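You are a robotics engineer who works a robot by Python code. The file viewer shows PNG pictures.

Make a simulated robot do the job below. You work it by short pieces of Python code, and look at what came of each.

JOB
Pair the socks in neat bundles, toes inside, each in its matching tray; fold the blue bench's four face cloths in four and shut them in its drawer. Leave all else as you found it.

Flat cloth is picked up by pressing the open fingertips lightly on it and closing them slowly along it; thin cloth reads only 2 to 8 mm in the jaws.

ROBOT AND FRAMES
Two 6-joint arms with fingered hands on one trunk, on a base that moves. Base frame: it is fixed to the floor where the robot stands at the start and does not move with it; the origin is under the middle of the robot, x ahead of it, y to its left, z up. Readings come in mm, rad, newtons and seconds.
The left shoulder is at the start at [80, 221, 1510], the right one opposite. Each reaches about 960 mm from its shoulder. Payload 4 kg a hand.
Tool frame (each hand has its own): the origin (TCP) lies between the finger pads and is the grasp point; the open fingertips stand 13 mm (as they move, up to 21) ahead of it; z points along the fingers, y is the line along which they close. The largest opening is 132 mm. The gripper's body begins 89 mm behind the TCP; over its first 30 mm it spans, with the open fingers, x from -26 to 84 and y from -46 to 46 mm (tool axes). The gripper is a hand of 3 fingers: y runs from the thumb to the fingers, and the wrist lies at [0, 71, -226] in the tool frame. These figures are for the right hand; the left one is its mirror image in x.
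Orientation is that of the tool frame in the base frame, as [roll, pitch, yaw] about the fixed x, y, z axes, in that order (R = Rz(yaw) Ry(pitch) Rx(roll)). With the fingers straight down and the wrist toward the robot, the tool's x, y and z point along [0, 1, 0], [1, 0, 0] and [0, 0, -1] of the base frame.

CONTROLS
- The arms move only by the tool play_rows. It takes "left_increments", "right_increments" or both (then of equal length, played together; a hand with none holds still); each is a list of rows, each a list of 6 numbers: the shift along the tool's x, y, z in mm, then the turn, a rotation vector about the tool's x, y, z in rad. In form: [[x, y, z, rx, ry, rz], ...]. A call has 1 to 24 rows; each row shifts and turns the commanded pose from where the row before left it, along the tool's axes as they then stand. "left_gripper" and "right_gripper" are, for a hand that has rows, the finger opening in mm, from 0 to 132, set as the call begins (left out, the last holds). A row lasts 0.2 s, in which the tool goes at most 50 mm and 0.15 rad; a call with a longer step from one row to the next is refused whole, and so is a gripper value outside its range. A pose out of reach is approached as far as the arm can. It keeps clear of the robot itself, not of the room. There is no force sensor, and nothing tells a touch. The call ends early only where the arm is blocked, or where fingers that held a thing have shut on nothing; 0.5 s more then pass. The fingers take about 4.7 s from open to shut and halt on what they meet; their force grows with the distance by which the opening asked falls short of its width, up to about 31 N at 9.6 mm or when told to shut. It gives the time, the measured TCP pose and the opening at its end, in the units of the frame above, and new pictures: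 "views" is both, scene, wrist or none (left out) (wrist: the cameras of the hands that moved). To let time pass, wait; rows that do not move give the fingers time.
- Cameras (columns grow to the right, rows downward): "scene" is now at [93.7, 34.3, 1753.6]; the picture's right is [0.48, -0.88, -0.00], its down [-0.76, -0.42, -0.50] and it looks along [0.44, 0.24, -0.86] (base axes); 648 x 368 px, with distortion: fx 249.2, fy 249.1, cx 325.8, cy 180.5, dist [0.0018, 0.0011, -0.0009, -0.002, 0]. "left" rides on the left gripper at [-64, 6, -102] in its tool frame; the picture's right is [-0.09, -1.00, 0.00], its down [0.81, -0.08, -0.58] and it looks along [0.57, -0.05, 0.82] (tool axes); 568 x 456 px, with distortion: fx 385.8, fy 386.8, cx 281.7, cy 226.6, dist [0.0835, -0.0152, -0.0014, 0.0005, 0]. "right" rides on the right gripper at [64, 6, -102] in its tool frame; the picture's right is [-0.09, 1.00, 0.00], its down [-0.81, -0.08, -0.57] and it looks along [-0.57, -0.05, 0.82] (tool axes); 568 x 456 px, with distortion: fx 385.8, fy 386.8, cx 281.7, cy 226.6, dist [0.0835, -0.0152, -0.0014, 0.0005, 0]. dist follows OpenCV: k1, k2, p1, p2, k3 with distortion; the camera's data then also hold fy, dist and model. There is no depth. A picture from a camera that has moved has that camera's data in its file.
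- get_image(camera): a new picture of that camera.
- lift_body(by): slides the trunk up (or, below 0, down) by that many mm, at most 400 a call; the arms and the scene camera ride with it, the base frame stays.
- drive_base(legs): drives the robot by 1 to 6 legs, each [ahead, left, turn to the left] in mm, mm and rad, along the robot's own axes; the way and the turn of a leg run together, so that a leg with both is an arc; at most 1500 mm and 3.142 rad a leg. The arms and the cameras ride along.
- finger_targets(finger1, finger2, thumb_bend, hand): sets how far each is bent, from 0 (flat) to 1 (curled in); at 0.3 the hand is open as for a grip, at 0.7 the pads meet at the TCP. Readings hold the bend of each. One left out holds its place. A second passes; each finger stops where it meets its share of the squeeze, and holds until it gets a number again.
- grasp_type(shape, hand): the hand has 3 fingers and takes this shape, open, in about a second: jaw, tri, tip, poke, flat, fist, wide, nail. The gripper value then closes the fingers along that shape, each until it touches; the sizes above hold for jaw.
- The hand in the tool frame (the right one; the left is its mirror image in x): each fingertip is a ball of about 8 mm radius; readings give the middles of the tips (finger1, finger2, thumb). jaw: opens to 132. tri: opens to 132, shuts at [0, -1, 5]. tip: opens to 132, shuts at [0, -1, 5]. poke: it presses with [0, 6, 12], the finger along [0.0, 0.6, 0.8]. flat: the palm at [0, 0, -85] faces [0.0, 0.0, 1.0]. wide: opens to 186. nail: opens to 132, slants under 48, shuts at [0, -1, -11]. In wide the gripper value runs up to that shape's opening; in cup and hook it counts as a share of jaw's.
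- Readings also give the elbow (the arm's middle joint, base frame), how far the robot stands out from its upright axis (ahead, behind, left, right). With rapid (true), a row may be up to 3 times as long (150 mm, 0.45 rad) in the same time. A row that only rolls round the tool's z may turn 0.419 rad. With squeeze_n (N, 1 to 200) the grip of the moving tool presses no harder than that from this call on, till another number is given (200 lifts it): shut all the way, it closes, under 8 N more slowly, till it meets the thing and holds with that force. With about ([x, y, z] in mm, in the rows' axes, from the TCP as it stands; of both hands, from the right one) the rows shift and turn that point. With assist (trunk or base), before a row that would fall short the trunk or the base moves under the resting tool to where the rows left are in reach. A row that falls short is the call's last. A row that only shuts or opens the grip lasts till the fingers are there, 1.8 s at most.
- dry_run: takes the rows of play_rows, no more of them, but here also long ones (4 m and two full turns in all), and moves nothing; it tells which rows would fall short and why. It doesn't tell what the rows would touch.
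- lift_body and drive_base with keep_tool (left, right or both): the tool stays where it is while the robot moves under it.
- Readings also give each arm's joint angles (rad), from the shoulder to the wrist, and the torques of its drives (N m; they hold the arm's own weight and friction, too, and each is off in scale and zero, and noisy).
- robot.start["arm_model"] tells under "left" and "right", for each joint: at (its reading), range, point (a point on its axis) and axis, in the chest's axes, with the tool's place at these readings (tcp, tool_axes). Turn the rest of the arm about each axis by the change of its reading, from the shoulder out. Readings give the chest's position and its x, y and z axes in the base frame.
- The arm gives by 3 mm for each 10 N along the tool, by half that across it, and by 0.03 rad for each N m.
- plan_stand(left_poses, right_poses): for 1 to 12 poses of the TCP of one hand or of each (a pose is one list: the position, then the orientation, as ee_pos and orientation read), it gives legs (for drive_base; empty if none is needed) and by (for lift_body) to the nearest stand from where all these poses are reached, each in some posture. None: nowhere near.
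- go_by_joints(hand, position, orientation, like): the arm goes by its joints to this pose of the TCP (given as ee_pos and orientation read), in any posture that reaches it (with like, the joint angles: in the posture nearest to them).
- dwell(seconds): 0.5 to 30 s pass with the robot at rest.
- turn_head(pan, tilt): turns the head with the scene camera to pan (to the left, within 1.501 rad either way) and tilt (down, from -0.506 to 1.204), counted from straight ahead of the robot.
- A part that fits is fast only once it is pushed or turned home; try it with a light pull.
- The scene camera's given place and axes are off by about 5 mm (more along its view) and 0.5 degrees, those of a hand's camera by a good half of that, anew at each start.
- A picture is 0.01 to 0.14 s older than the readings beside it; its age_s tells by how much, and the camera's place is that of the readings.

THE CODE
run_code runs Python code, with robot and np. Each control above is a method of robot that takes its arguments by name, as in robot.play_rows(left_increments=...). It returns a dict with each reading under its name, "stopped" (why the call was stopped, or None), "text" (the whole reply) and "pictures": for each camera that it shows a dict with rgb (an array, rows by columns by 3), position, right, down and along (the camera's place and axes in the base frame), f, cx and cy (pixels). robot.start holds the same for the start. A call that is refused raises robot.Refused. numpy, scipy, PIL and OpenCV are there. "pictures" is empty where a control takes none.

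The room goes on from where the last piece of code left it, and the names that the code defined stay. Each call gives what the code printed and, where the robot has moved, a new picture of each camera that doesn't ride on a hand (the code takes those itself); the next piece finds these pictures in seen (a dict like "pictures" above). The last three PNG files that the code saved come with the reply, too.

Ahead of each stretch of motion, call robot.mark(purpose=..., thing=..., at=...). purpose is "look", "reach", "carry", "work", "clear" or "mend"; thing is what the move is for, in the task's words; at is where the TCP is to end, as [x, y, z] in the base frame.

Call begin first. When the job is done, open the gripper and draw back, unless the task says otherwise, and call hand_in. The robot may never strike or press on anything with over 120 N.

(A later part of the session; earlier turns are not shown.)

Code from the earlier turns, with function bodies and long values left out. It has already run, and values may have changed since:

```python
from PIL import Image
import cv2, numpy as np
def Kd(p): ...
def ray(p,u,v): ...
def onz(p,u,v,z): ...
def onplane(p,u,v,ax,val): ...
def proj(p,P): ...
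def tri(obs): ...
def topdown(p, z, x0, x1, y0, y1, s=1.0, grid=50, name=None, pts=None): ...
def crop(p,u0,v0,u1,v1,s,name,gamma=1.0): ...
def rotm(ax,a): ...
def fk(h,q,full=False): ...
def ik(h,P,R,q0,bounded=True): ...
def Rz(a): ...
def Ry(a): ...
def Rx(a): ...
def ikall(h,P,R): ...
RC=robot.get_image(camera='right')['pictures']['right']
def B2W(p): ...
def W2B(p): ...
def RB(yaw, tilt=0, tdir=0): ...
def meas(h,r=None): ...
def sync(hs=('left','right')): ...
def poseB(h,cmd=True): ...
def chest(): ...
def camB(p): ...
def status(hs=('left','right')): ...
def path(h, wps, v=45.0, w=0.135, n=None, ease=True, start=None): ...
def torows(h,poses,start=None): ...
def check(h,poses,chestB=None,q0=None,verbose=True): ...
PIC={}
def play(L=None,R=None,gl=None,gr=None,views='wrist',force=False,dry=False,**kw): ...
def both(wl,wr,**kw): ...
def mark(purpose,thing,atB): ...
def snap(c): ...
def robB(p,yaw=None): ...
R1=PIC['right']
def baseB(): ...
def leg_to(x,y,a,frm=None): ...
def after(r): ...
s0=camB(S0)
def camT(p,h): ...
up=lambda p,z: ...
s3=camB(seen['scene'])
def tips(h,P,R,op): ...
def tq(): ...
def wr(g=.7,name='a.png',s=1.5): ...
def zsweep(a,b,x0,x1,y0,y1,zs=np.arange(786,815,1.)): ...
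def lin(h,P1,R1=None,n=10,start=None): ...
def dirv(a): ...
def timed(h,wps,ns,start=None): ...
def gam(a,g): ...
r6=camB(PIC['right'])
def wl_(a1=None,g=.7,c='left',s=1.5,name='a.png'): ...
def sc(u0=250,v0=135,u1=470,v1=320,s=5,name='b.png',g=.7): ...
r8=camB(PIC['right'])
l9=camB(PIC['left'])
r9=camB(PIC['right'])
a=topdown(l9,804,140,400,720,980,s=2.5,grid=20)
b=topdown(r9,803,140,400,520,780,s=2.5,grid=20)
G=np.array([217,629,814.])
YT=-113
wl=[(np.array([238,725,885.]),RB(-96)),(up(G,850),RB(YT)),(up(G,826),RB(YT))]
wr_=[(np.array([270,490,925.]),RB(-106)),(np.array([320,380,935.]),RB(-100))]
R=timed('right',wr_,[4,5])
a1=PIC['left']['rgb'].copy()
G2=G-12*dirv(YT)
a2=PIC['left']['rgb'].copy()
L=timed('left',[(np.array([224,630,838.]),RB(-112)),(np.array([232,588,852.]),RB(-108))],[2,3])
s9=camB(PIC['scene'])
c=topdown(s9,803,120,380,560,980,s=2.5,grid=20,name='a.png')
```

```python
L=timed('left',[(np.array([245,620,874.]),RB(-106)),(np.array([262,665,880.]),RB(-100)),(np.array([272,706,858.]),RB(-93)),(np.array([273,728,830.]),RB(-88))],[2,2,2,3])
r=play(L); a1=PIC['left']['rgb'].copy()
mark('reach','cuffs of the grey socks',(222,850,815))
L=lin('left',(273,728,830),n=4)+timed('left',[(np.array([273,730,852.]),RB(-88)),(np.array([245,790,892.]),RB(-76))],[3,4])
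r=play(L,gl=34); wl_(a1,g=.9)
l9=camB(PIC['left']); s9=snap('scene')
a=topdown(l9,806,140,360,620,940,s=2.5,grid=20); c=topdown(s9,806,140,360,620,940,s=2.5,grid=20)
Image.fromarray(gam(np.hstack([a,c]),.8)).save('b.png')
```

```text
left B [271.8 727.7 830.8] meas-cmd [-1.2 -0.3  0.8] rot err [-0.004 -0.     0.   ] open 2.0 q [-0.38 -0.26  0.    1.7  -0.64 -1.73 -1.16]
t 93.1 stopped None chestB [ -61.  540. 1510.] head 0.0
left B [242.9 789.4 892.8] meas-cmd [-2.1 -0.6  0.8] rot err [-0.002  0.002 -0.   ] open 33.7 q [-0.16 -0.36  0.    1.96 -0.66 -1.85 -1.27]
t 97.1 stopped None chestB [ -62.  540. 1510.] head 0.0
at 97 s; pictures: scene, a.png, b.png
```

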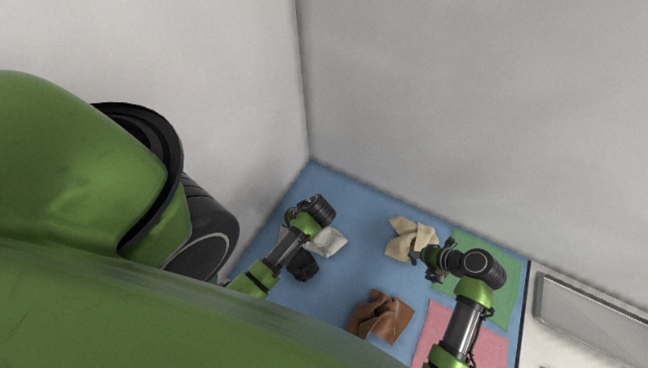

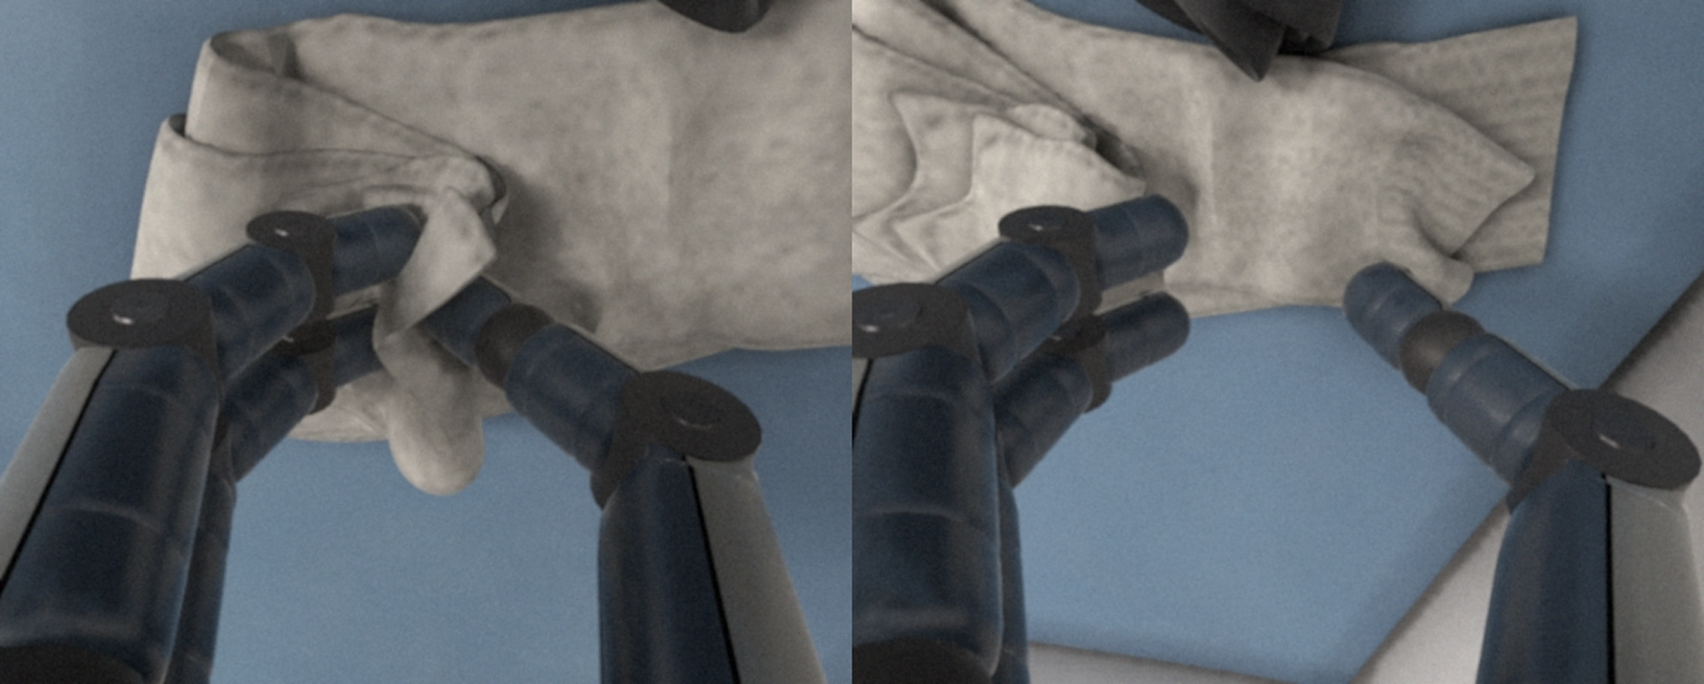

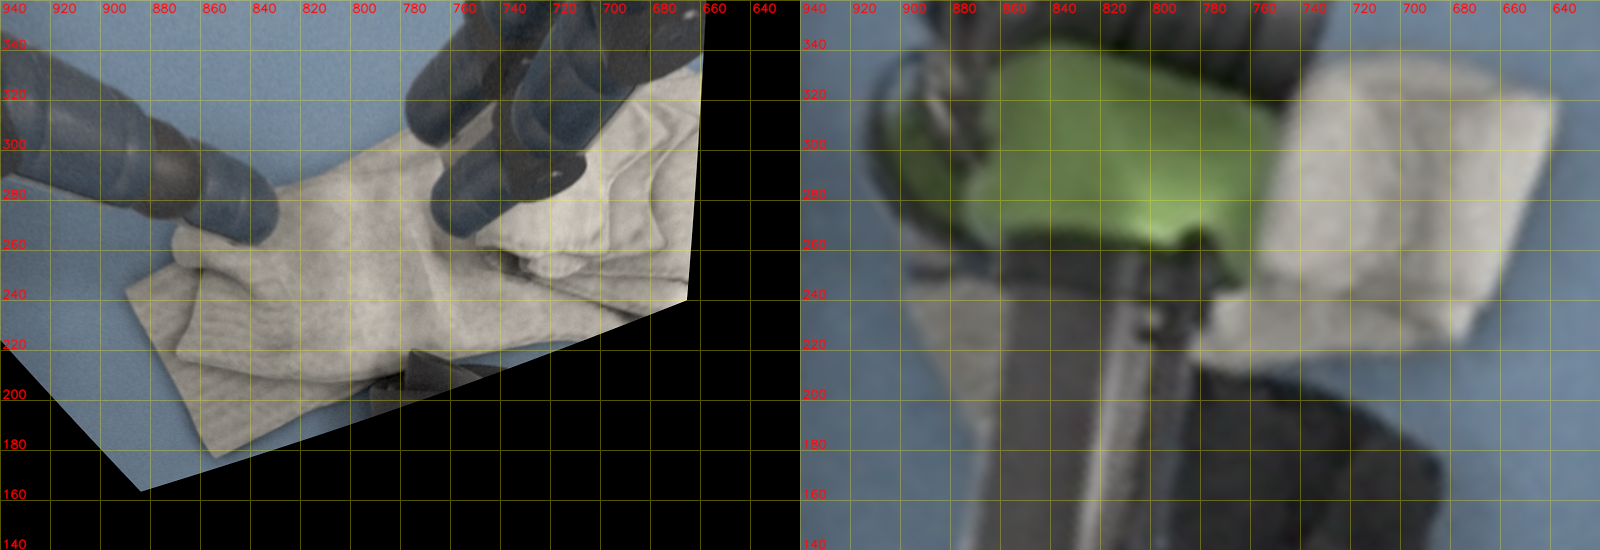

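```python
G=np.array([236,836,814.]); YT=-70
L=timed('left',[(up(G,850)+[2,-6,0],RB(YT)),(up(G,825),RB(YT)),(G,RB(YT))],[3,2,3])
r=play(L,gl=34); a1=PIC['left']['rgb'].copy()
G2=G+12*dirv(YT)
L=lin('left',G2,n=7); L+=[L[-1]]*3
mark('work','cuffs of the grey socks',(275,655,836))
r=play(L,gl=0); tq(); a2=PIC['left']['rgb'].copy()
L=timed('left',[(np.array([252,815,842.]),RB(-73)),(np.array([268,782,878.]),RB(-80))],[2,2])
r=play(L); wl_(np.hstack([a1,a2]),s=1.1,g=.9)
```

```text
left B [235.1 835.6 817.5] meas-cmd [-0.9 -0.4  3.5] rot err [ 0.    -0.005 -0.   ] open 34.3 q [ 0.04 -0.34  0.    1.72 -0.66 -1.62 -1.21]
t 99.3 stopped None chestB [ -62.  540. 1510.] head 0.0
left B [239.  824.9 817. ] meas-cmd [-1.1  0.2  3. ] rot err [ 0.    -0.005 -0.   ] open 1.4 q [-0.01 -0.33  0.    1.72 -0.65 -1.65 -1.18]
t 102.0 stopped None chestB [ -62.  540. 1510.] head 0.0
tq [0.26, 0.74, -1.15, 3.42, 0.13, 0.09, -0.02] [-0.16, 3.2, -0.2, 8.13, 0.29, 0.06, 0.27]
tips [[-12.0, 2.3, 3.3], [12.3, 1.7, 4.2], [0.1, -12.7, 3.1]] [[13.0, 26.5, 5.8], [-12.4, 25.6, 4.7], [0.9, -27.1, 4.5]]
left B [266.4 781.6 878.5] meas-cmd [-1.6 -0.4  0.5] rot err [ 0.002 -0.003  0.005] open 1.4 q [-0.19 -0.31  0.    1.88 -0.67 -1.8  -1.28]
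t 103.6 stopped None chestB [ -61.  540. 1510.] head 0.0
at 104 s; pictures: scene, a.png
```

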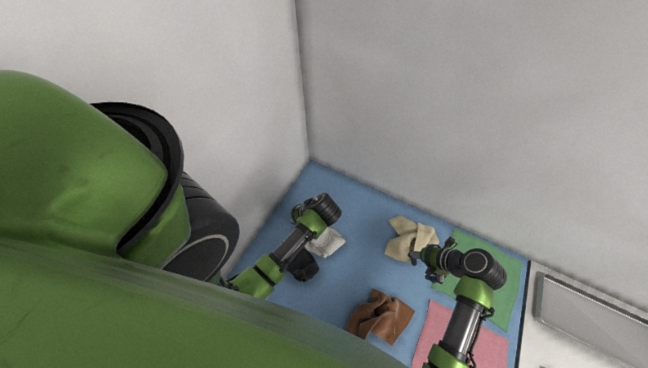

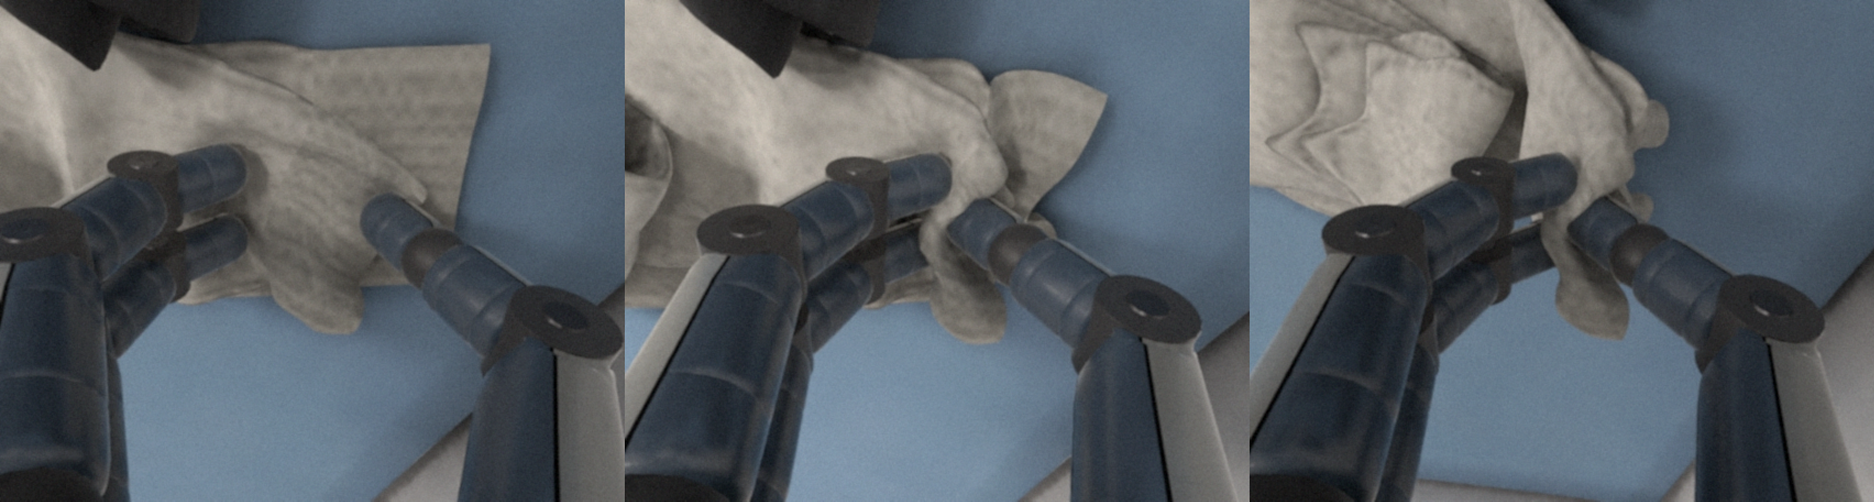

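```python
L=timed('left',[(np.array([280,747,895.]),RB(-87)),(np.array([284,708,889.]),RB(-94)),(np.array([283,675,864.]),RB(-100)),(np.array([280,655,840.]),RB(-104))],[2,2,2,2])
r=play(L); wl_(g=.9)
```

```text
left B [278.8 655.4 840.8] meas-cmd [-1.2  0.4  0.8] rot err [ 0.003 -0.003  0.005] open 1.4 q [-0.62 -0.2   0.    1.68 -0.65 -1.74 -1.22]
t 106.1 stopped None chestB [ -61.  540. 1510.] head 0.0
at 107 s; pictures: scene, a.png
```

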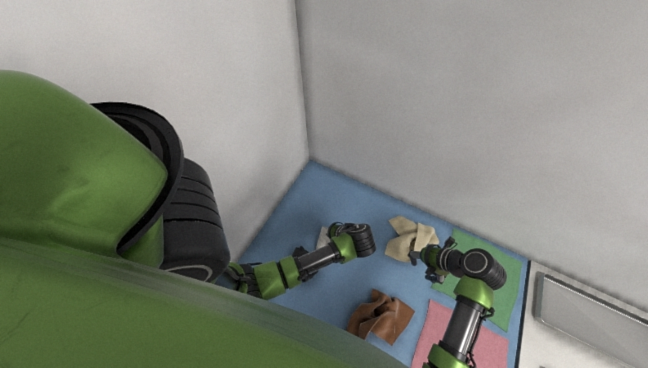

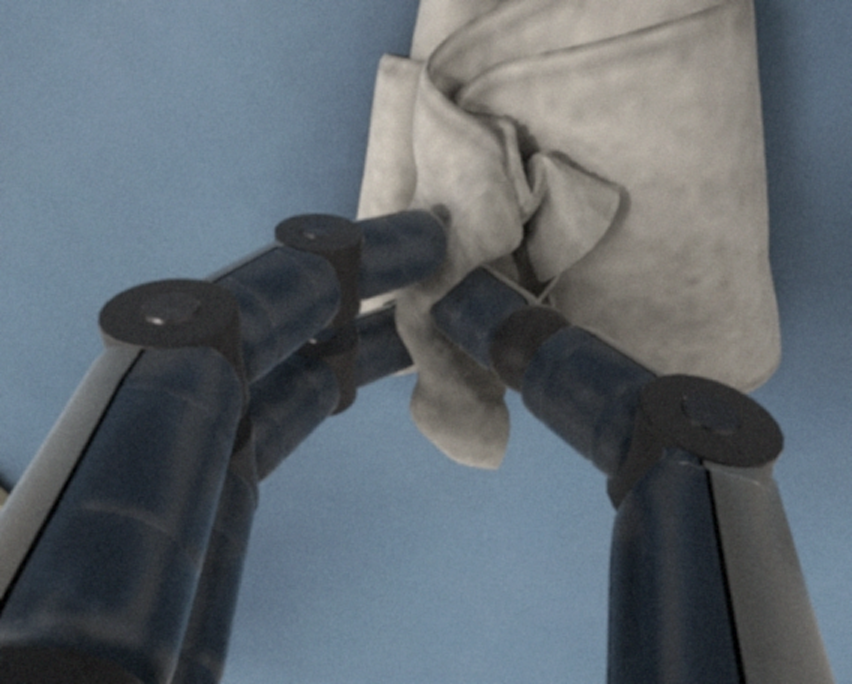

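```python
r=play(lin('left',(279,650,831),RB(-105),n=2),views=None)
mark('clear','cuffs of the grey socks',(255,690,895))
L=lin('left',(279,650,831),n=4)+timed('left',[(np.array([278,646,856.]),RB(-105)),(np.array([262,690,897.]),RB(-98))],[3,3])
r=play(L,gl=70); wl_(g=.9)
l9=camB(PIC['left']); s9=snap('scene')
a=topdown(l9,815,80,360,590,850,s=2.5,grid=20); c=topdown(s9,815,80,360,590,850,s=2.5,grid=20)
Image.fromarray(gam(np.hstack([a,c]),.8)).save('b.png')
```

```text
left B [277.5 650.4 833. ] meas-cmd [-1.5  0.4  2. ] rot err [ 0.005 -0.001  0.004] open 1.4 q [-0.64 -0.19  0.    1.65 -0.65 -1.72 -1.2 ]
t 110.6 stopped None chestB [ -61.  540. 1510.] head 0.0
left B [260.2 689.9 897.3] meas-cmd [-1.8 -0.1  0.3] rot err [-0.     0.    -0.003] open 70.0 q [-0.55 -0.29  0.    1.93 -0.67 -1.87 -1.3 ]
t 114.3 stopped None chestB [ -62.  540. 1510.] head 0.0
at 115 s; pictures: scene, a.png, b.png
```

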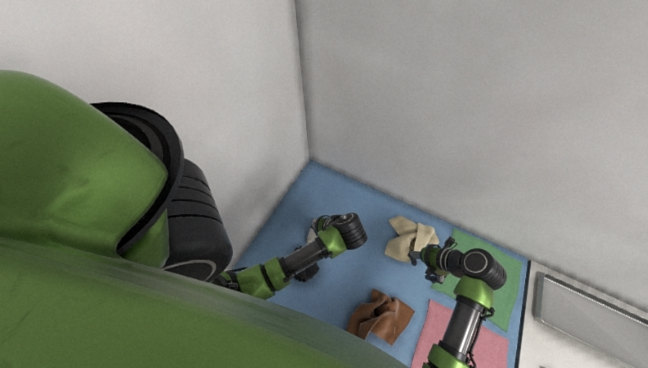

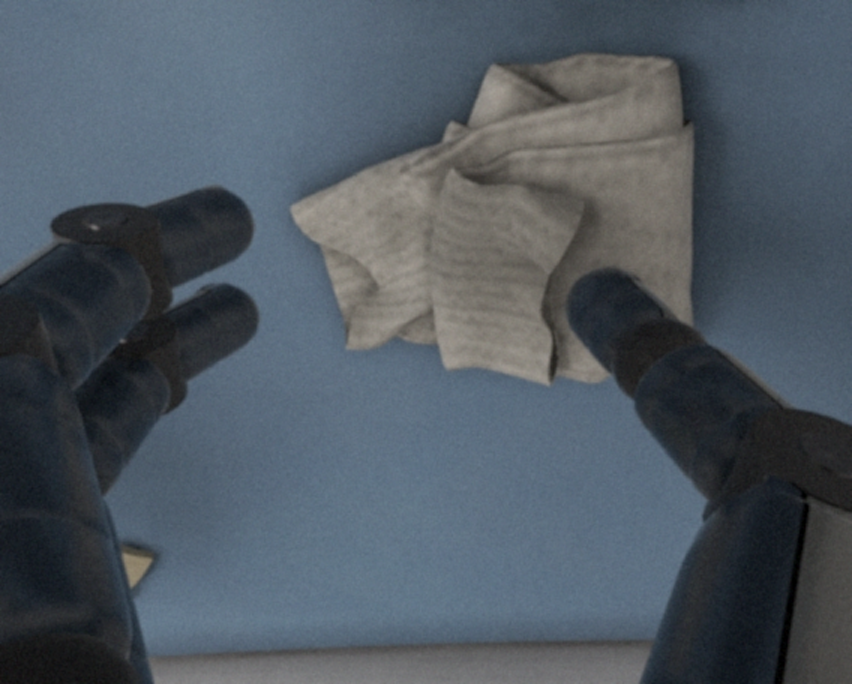

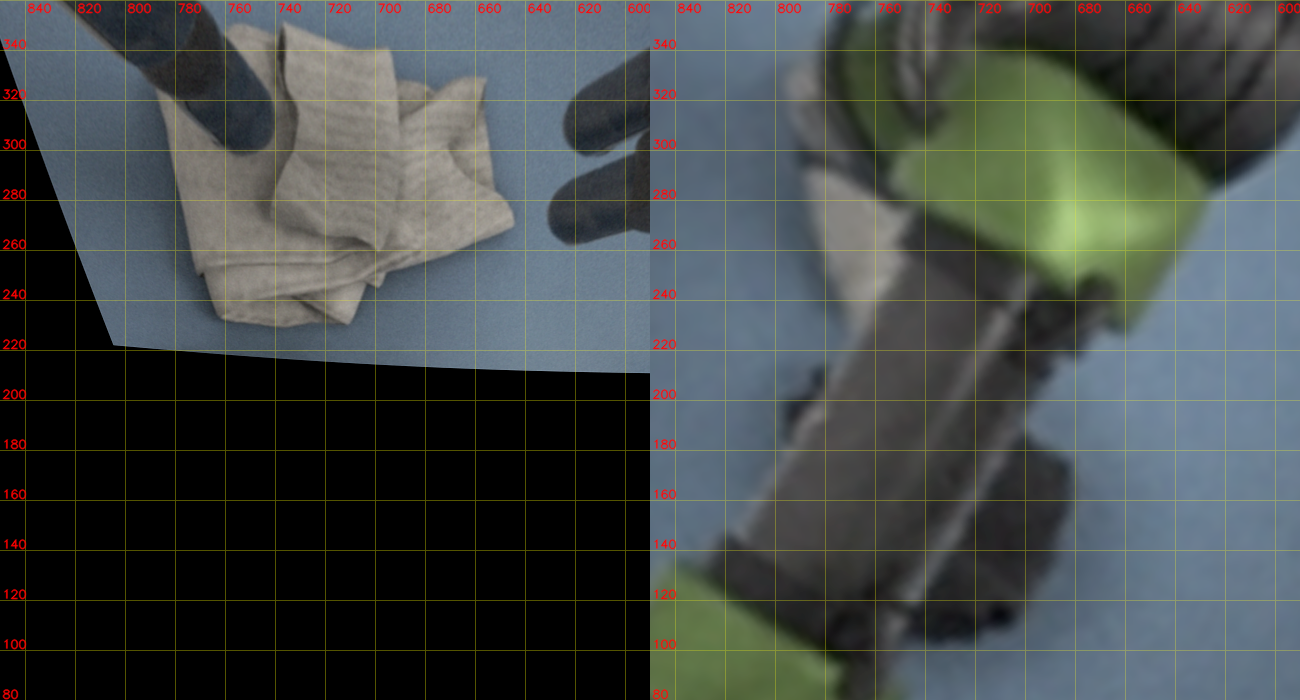

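```python
G=np.array([286,718,814.5]); YT=-100
L=timed('left',[(up(G,872),RB(YT)),(up(G,862),RB(YT)),(up(G,830),RB(YT)),(G,RB(YT))],[5,6,2,3])
mark('reach','grey sock bundle',G)
r=play(L,gl=132); a1=PIC['left']['rgb'].copy()
L=lin('left',G-10*dirv(YT),n=16)+[(G-10*dirv(YT),RB(YT))]*2
r=play(L,gl=36); tq(); wl_(a1,g=.9)
```

```text
left B [284.4 717.7 815. ] meas-cmd [-1.6 -0.3  0.5] rot err [-0.     0.002  0.004] open 130.6 q [-0.42 -0.24  0.    1.64 -0.67 -1.6  -1.27]
t 118.1 stopped None chestB [ -61.  540. 1510.] head 0.0
left B [286.5 727.4 815.1] meas-cmd [-1.2 -0.4  0.6] rot err [-0.     0.002  0.006] open 22.4 q [-0.38 -0.24  0.    1.64 -0.68 -1.57 -1.3 ]
t 123.5 stopped None chestB [ -61.  540. 1510.] head 0.0
tq [1.17, 4.52, -1.2, 5.85, -0.5, -0.09, -0.1] [0.4, 3.77, -0.48, 7.88, 0.32, 0.14, 0.14]
tips [[-11.9, 18.1, 5.6], [11.7, 19.6, 4.2], [-0.1, -18.7, 3.7]] [[13.0, 26.5, 5.8], [-12.4, 25.6, 4.7], [0.9, -27.1, 4.5]]
at 124 s; pictures: scene, a.png
```

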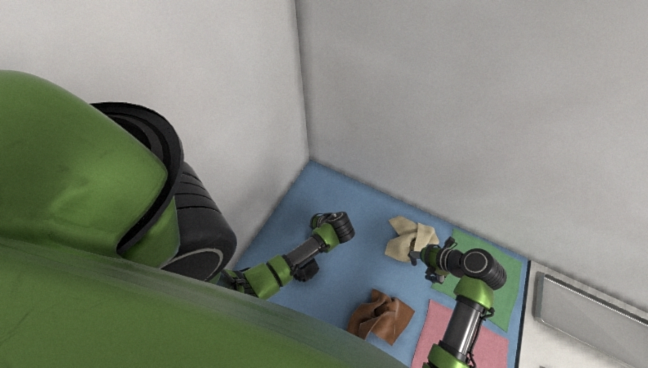

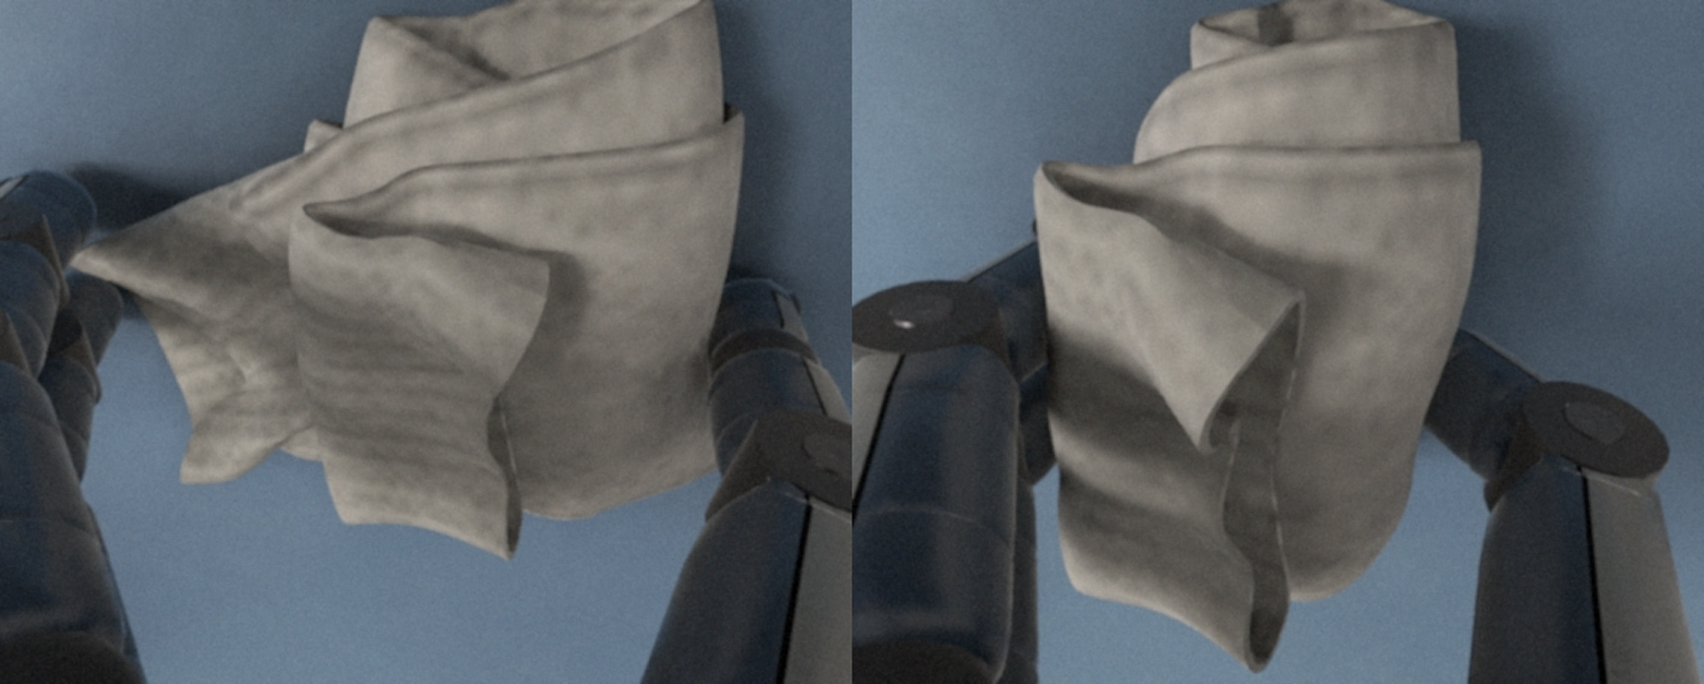

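```python
print('rear legs',[W2B(onz(R1,*uv,0)) for uv in [(378,302),(365,405)]], [W2B(onz(RC,*uv,0)) for uv in [(346,288),(318,443),(428,448)]])
P,_=poseB('left')
L=timed('left',[(up(P,850),None),(np.array([320,760,900.]),RB(-98)),(np.array([430,855,915.]),RB(-92))],[3,3,4])
mark('carry','grey sock bundle',(430,855,915))
r=play(L); wl_(g=.9); sc(240,160,460,345);
```

```text
rear legs [array([-1224.79 ,  -603.401,     0.   ]), array([-1916.644,  -608.925,     0.   ])] [array([  59.631, -943.497,    0.   ]), array([   69.744, -1931.836,     0.   ]), array([  581.457, -1930.962,     0.   ])]
left B [428.1 854.8 916.1] meas-cmd [-1.9 -0.2  1.1] rot err [-0.002 -0.004 -0.001] open 22.1 q [ 0.06  0.07  0.    1.63 -0.69 -1.6  -1.72]
t 126.3 stopped None chestB [ -61.  540. 1510.] head 0.0
at 126 s; pictures: scene, a.png, b.png
```

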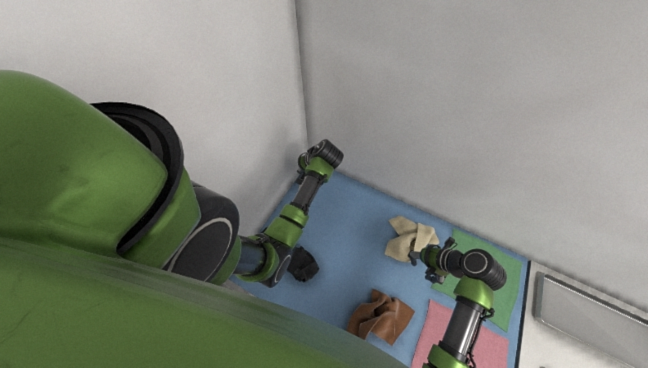

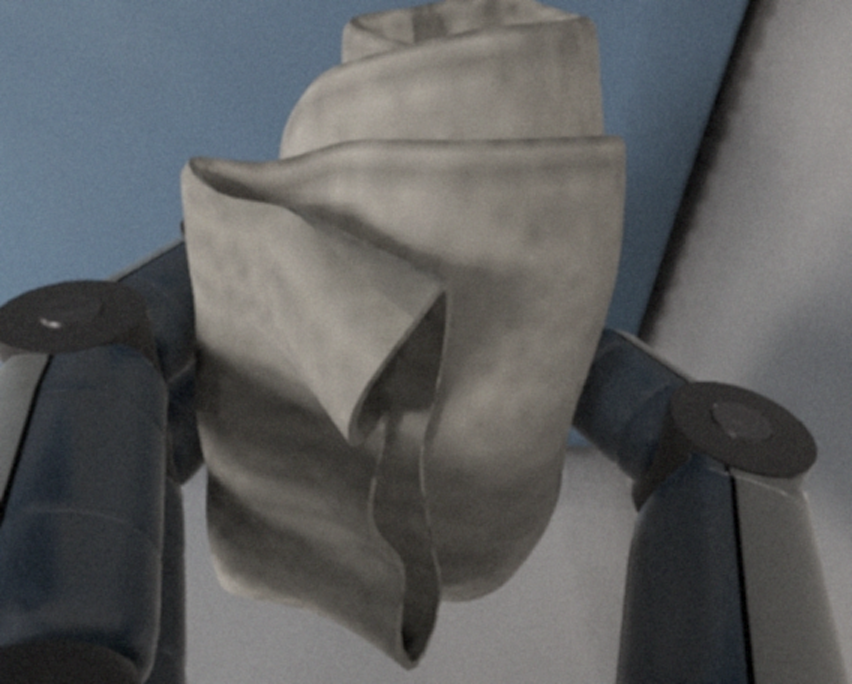

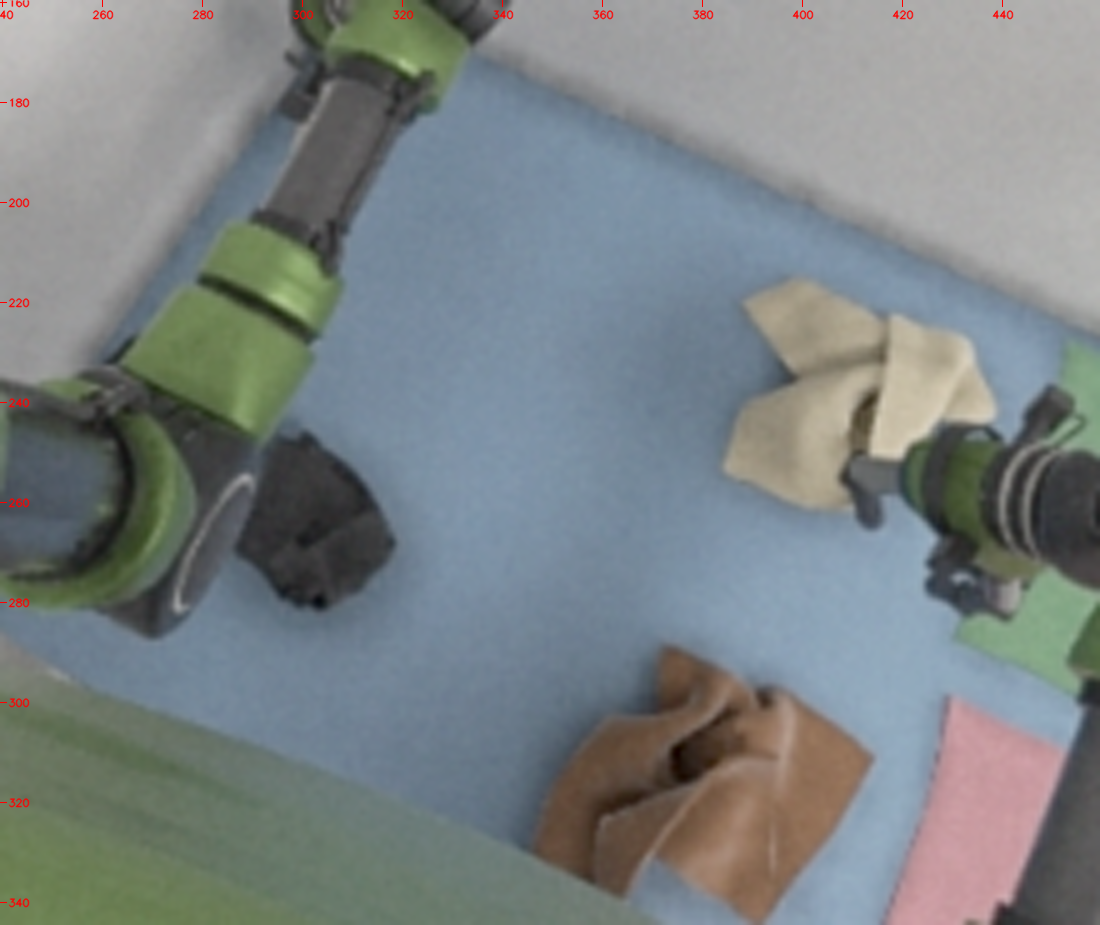

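```python
mark('reach','black sock bundle',(150,722,815))
after(robot.drive_base(legs=[[-130,0,0]]))
R=path('right',[(np.array([175,560,925.]),RB(-100)),(np.array([152,718,890.]),RB(-100))],v=36)
play(R=R,dry=True); print(robot.dry_run(right_increments=torows('right',R))['text'][:200])
r=play(R=R,gr=126); wl_(c='right',g=.6)
r9=camB(PIC['right']); topdown(r9,815,60,260,620,840,s=3,grid=20,name='b.png',pts=tips('right',np.array([152,718,815]),RB(-100),126));
```

```text
base [-192.159  540.81     0.   ]
left B [298.2 855.5 915.9] meas-cmd [0. 0. 0.] rot err [0. 0. 0.] open 22.1 q [ 0.06  0.07  0.    1.63 -0.7  -1.6  -1.72]
right B [187.7 380.1 935.7] meas-cmd [0. 0. 0.] rot err [0. 0. 0.] open 36.4 q [ 0.03 -0.26  0.    2.01  0.69 -1.61  1.79]
t 131.4 stopped None chestB [-191.  540. 1510.] head 0.0
 check right n 11 err 0.0 margin 0.43 (j5) jump 0.12 qend [-0.92  0.09  0.    1.52  0.36 -1.    2.56]
every row is in reach
right fingertips at the last pose, as now bent (base frame): [[880.0, 734.0, 885.0], [857.0, 741.0, 885.0], [885.0, 788.0, 886.0]]
right B [151.8 717.7 889.6] meas-cmd [-0.2 -0.3 -0.4] rot err [-0.003  0.003  0.001] open 124.8 q [-0.92  0.08  0.    1.53  0.36 -1.    2.57]
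t 134.9 stopped None chestB [-190.  541. 1510.] head 0.0
at 135 s; pictures: scene, a.png, b.png
```

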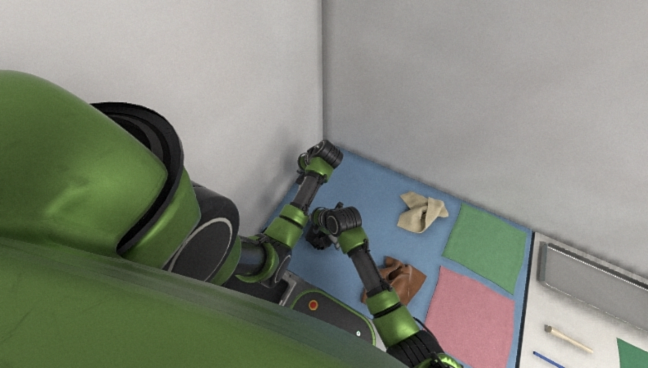

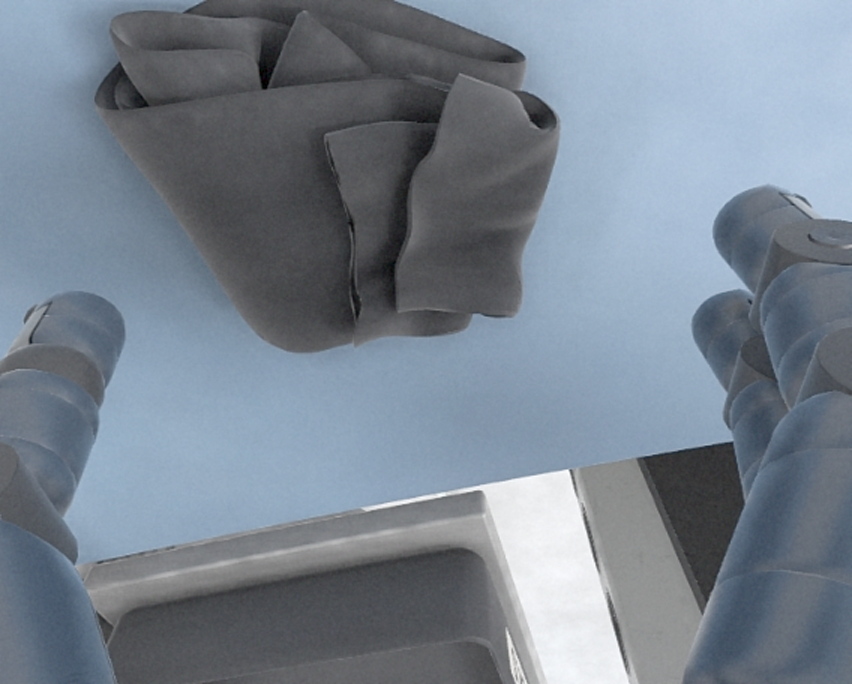

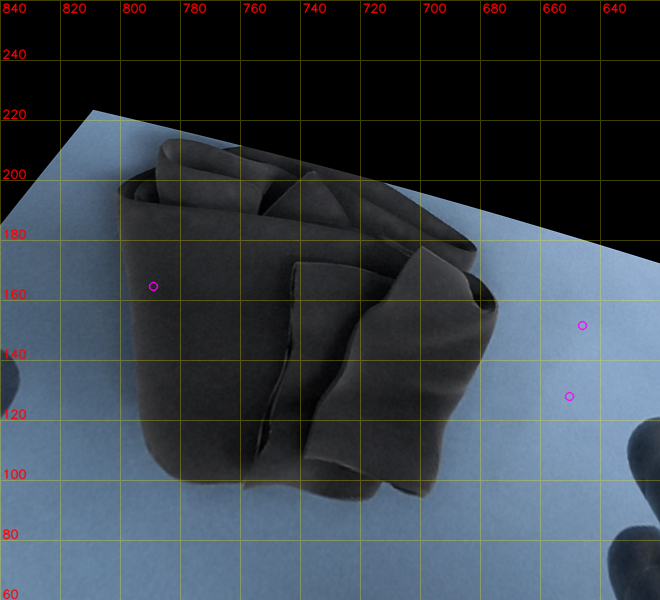

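```python
crop(PIC['right'],50,0,390,250,4,'a.png',gamma=.45)
crop(r8,0,330,568,456,2,'b.png',gamma=.5)
```

```text
at 135 s; pictures: a.png, b.png
```

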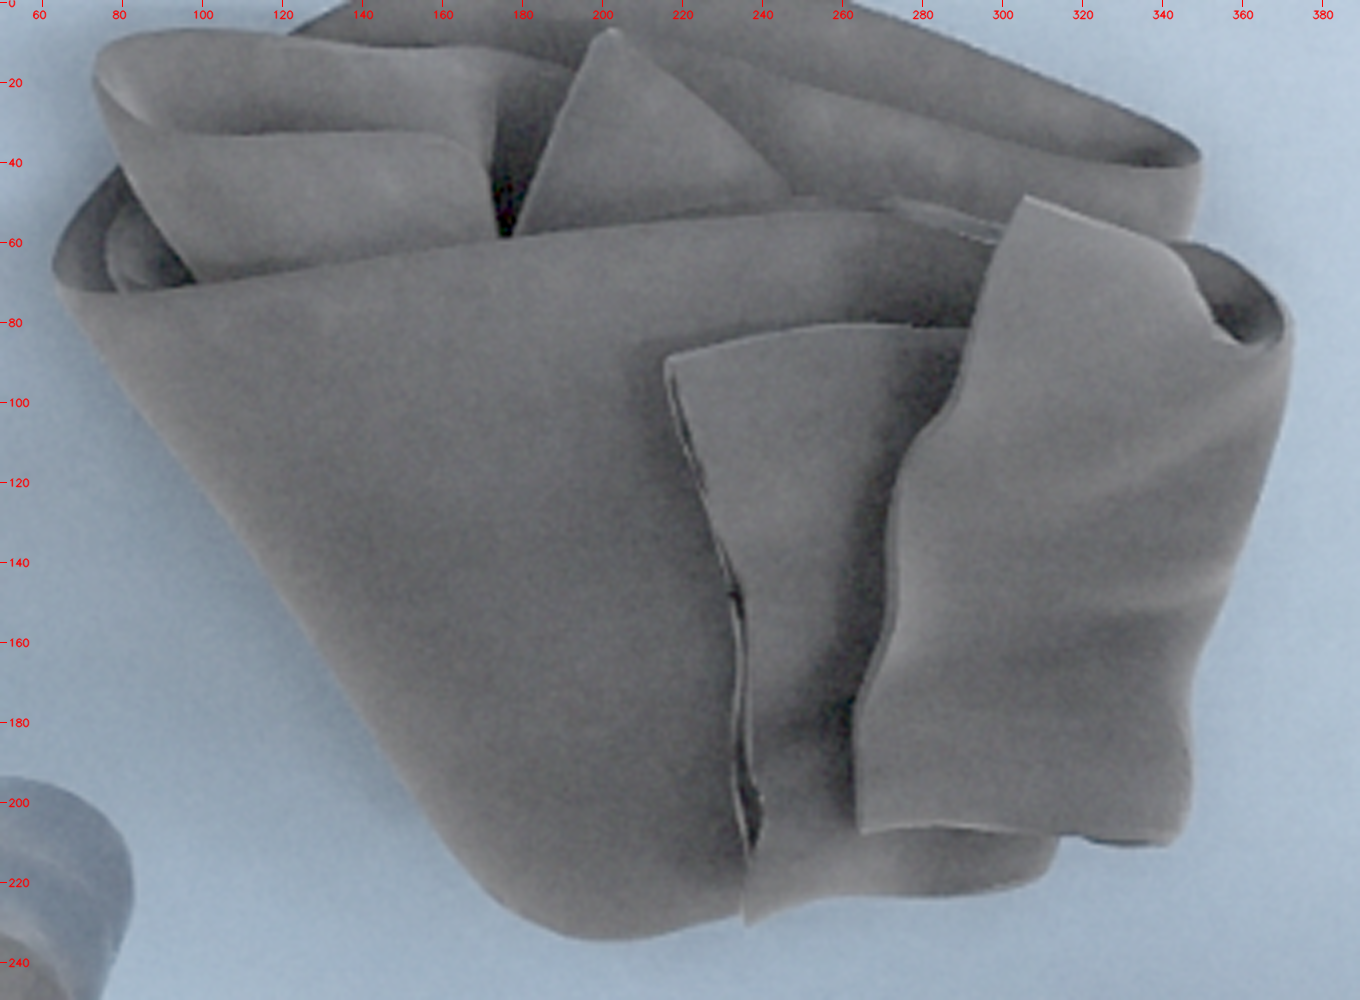

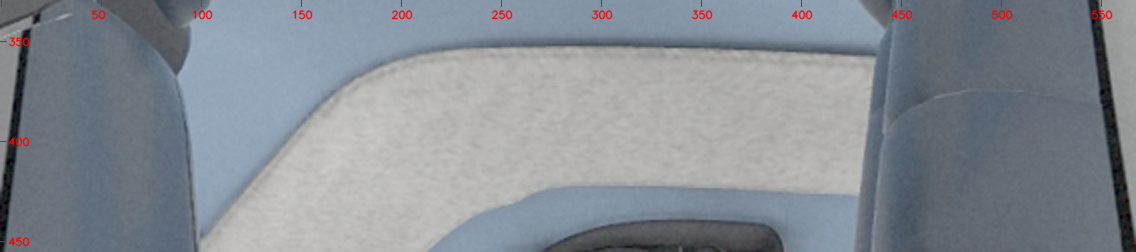

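```python
G=np.array([152,739,814.5]); YT=-97
R=timed('right',[(up(G,865),RB(YT)),(up(G,830),RB(YT)),(G,RB(YT))],[3,2,3])
r=play(R=R,gr=132); a1=PIC['right']['rgb'].copy()
R=lin('right',G,n=18)
r=play(R=R,gr=40); a2=PIC['right']['rgb'].copy()
mark('carry','black sock bundle',(200,600,920))
R=timed('right',[(up(G,850),None),(np.array([175,690,900.]),RB(-95)),(np.array([235,590,925.]),RB(-90))],[3,3,4])
r=play(R=R); tq(); wl_(np.hstack([a1,a2]),c='right',g=.6,s=1.1)
```

```text
right B [152.1 738.8 814.2] meas-cmd [ 0.1 -0.2 -0.3] rot err [-0.002 -0.003  0.   ] open 130.9 q [-0.94  0.18  0.    1.19  0.45 -0.78  2.41]
t 136.9 stopped None chestB [-190.  542. 1510.] head 0.0
right B [151.9 738.9 814.4] meas-cmd [-0.1 -0.1 -0.1] rot err [-0.002 -0.003  0.   ] open 23.1 q [-0.94  0.18  0.    1.19  0.45 -0.78  2.41]
t 142.0 stopped None chestB [-190.  542. 1510.] head 0.0
right B [234.9 589.2 924.5] meas-cmd [-0.1 -0.8 -0.5] rot err [-0.002 -0.    -0.   ] open 23.1 q [-0.52  0.04  0.    1.68  0.6  -1.37  2.08]
t 145.2 stopped None chestB [-189.  541. 1510.] head 0.0
tq [0.59, 10.75, -1.21, 6.61, -0.52, 0.01, -0.07] [0.07, 10.46, 0.04, 8.26, 0.15, 0.21, 0.25]
tips [[-11.9, 18.1, 5.6], [11.7, 19.6, 4.2], [0.1, -20.4, 3.7]] [[12.1, 19.6, 5.2], [-11.5, 19.3, 5.0], [-0.5, -20.4, 4.1]]
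at 146 s; pictures: scene, a.png
```

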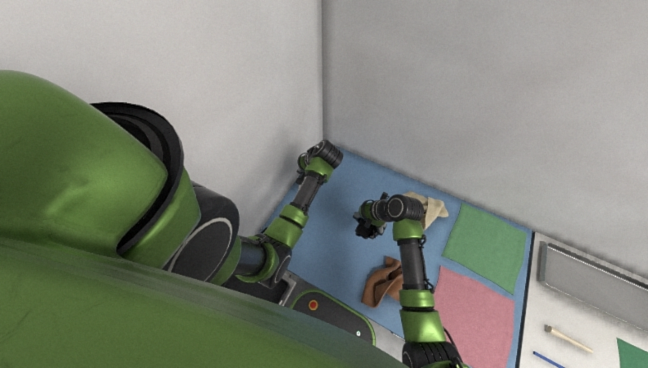

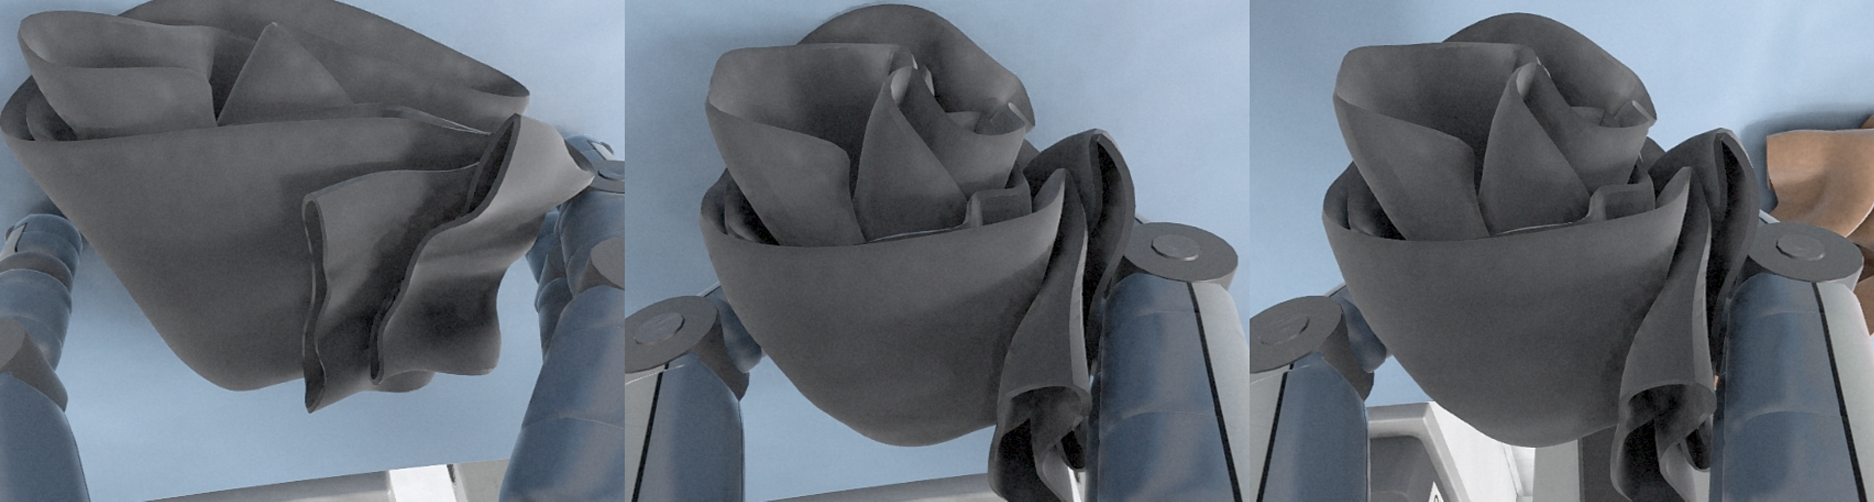

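```python
crop(s3,195,240,305,320,10,'a.png',gamma=.6)
crop(r6,200,270,568,456,3,'b.png',gamma=.7)
crop(r9,0,300,568,456,2,'c.png',gamma=.7)
```

```text
at 146 s; pictures: a.png, b.png, c.png
```

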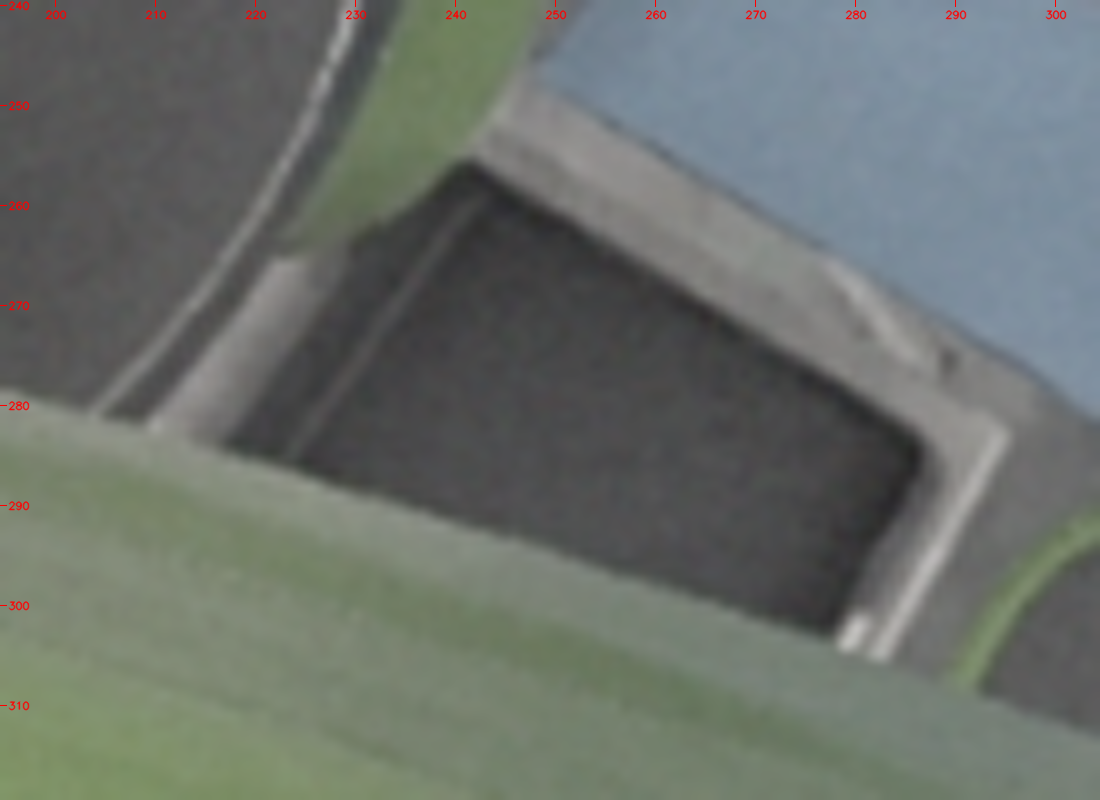

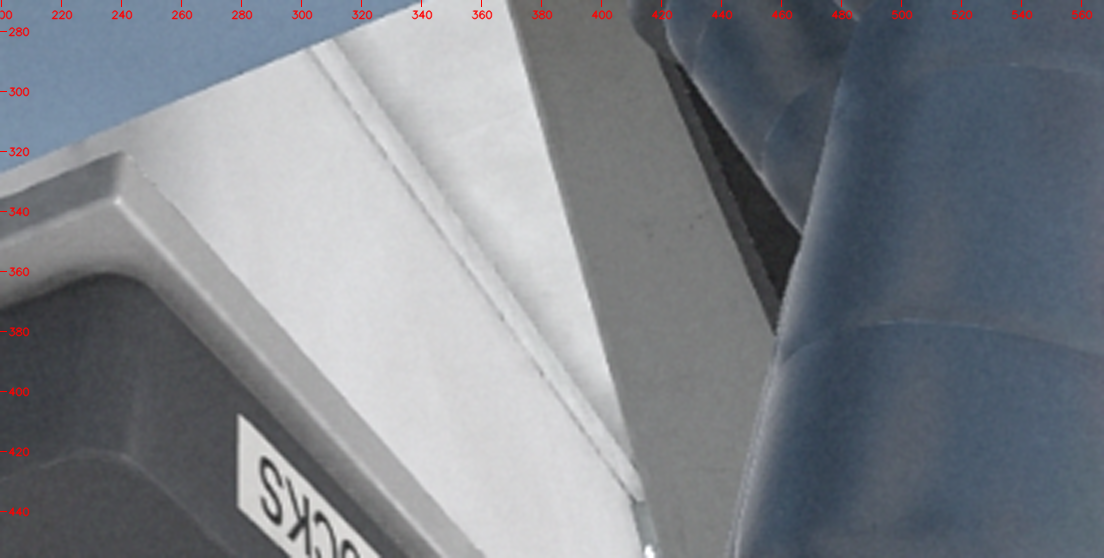

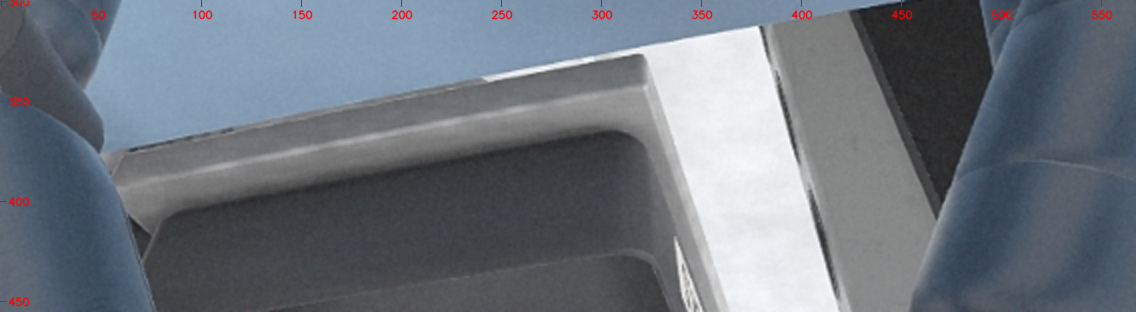

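```python
print('shelf corner',tri([(r6,239,337),(r9,322,342),(s3,294.5,283),(s0,251.5,123)]))
print('rim corner',tri([(r6,238,421),(r9,320,426)]))
for z in (850,):
    print([onz(s0,*uv,z) for uv in [(216.5,98.5),(183,122),(213,142.5),(245,117)]], 'white',[onz(s0,*uv,z) for uv in [(183,127),(206.5,144.5)]])
```

```text
shelf corner (array([-32.366, 734.074, 796.24 ]), [array([ 2. , -2.2]), array([ 0.9, -1.8]), array([ 0.7, -0.2]), array([-1.1, -0.4])])
rim corner (array([-56.489, 746.344, 847.227]), [array([-0. ,  0.3]), array([ 0. , -0.3])])
[array([-47.478, 945.489, 850.   ]), array([-253.211,  947.933,  850.   ]), array([-249.435,  734.642,  850.   ]), array([-49.776, 733.986, 850.   ])] white [array([-273.222,  921.477,  850.   ]), array([-274.928,  749.129,  850.   ])]
at 146 s; pictures: none, as the robot has not moved
```

```python
L,R=both([(robB((410,190,925)),RB(-90))],[(robB((490,-31,925)),RB(-90))])
mark('carry','sock bundles',(-373,830,925))
r=play(L,R,views=None)
lg=leg_to(-336,375,np.radians(70)); print(lg)
x0,y0,a0=baseB(); 
for t in np.linspace(0,1,8):
    th=lg[2]*t; d=Rz(a0+th/2)@np.array([lg[0],lg[1],0])*t*np.sinc(th/2/np.pi); c=np.array([x0,y0,0])+d
    print(np.round(c[:2]),np.round((c+Rz(a0+th)@np.array([410,265,0]))[:2]),np.round((c+Rz(a0+th)@np.array([490,-31,0]))[:2]))
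```

```text
left B [217.6 731.2 924.9] meas-cmd [-0.2  0.4 -0.1] rot err [-0.     0.004 -0.003] open 22.1 q [-0.3  -0.1   0.    1.84 -0.7  -1.89 -1.45]
right B [297.8 509.7 925.1] meas-cmd [-0.1 -0.1  0.1] rot err [-0.004 -0.    -0.   ] open 23.1 q [-0.29  0.12  0.    1.6   0.66 -1.5   1.88]
t 148.7 stopped None chestB [-190.  541. 1510.] head 0.0
[-226.7747502591973, -56.7862002411697, 1.2217304763960306]
[-192.  541.] [218. 806.] [298. 510.]
[-224.  530.] [134. 862.] [264. 584.]
[-253.  514.] [ 42. 903.] [218. 652.]
[-279.  493.] [-56. 927.] [161. 711.]
[-301.  468.] [-157.  934.] [ 95. 759.]
[-318.  439.] [-257.  923.] [ 21. 794.]
[-330.  408.] [-354.  895.] [-58. 817.]
[-336.  375.] [-445.  851.] [-139.  825.]
at 149 s; pictures: scene
```

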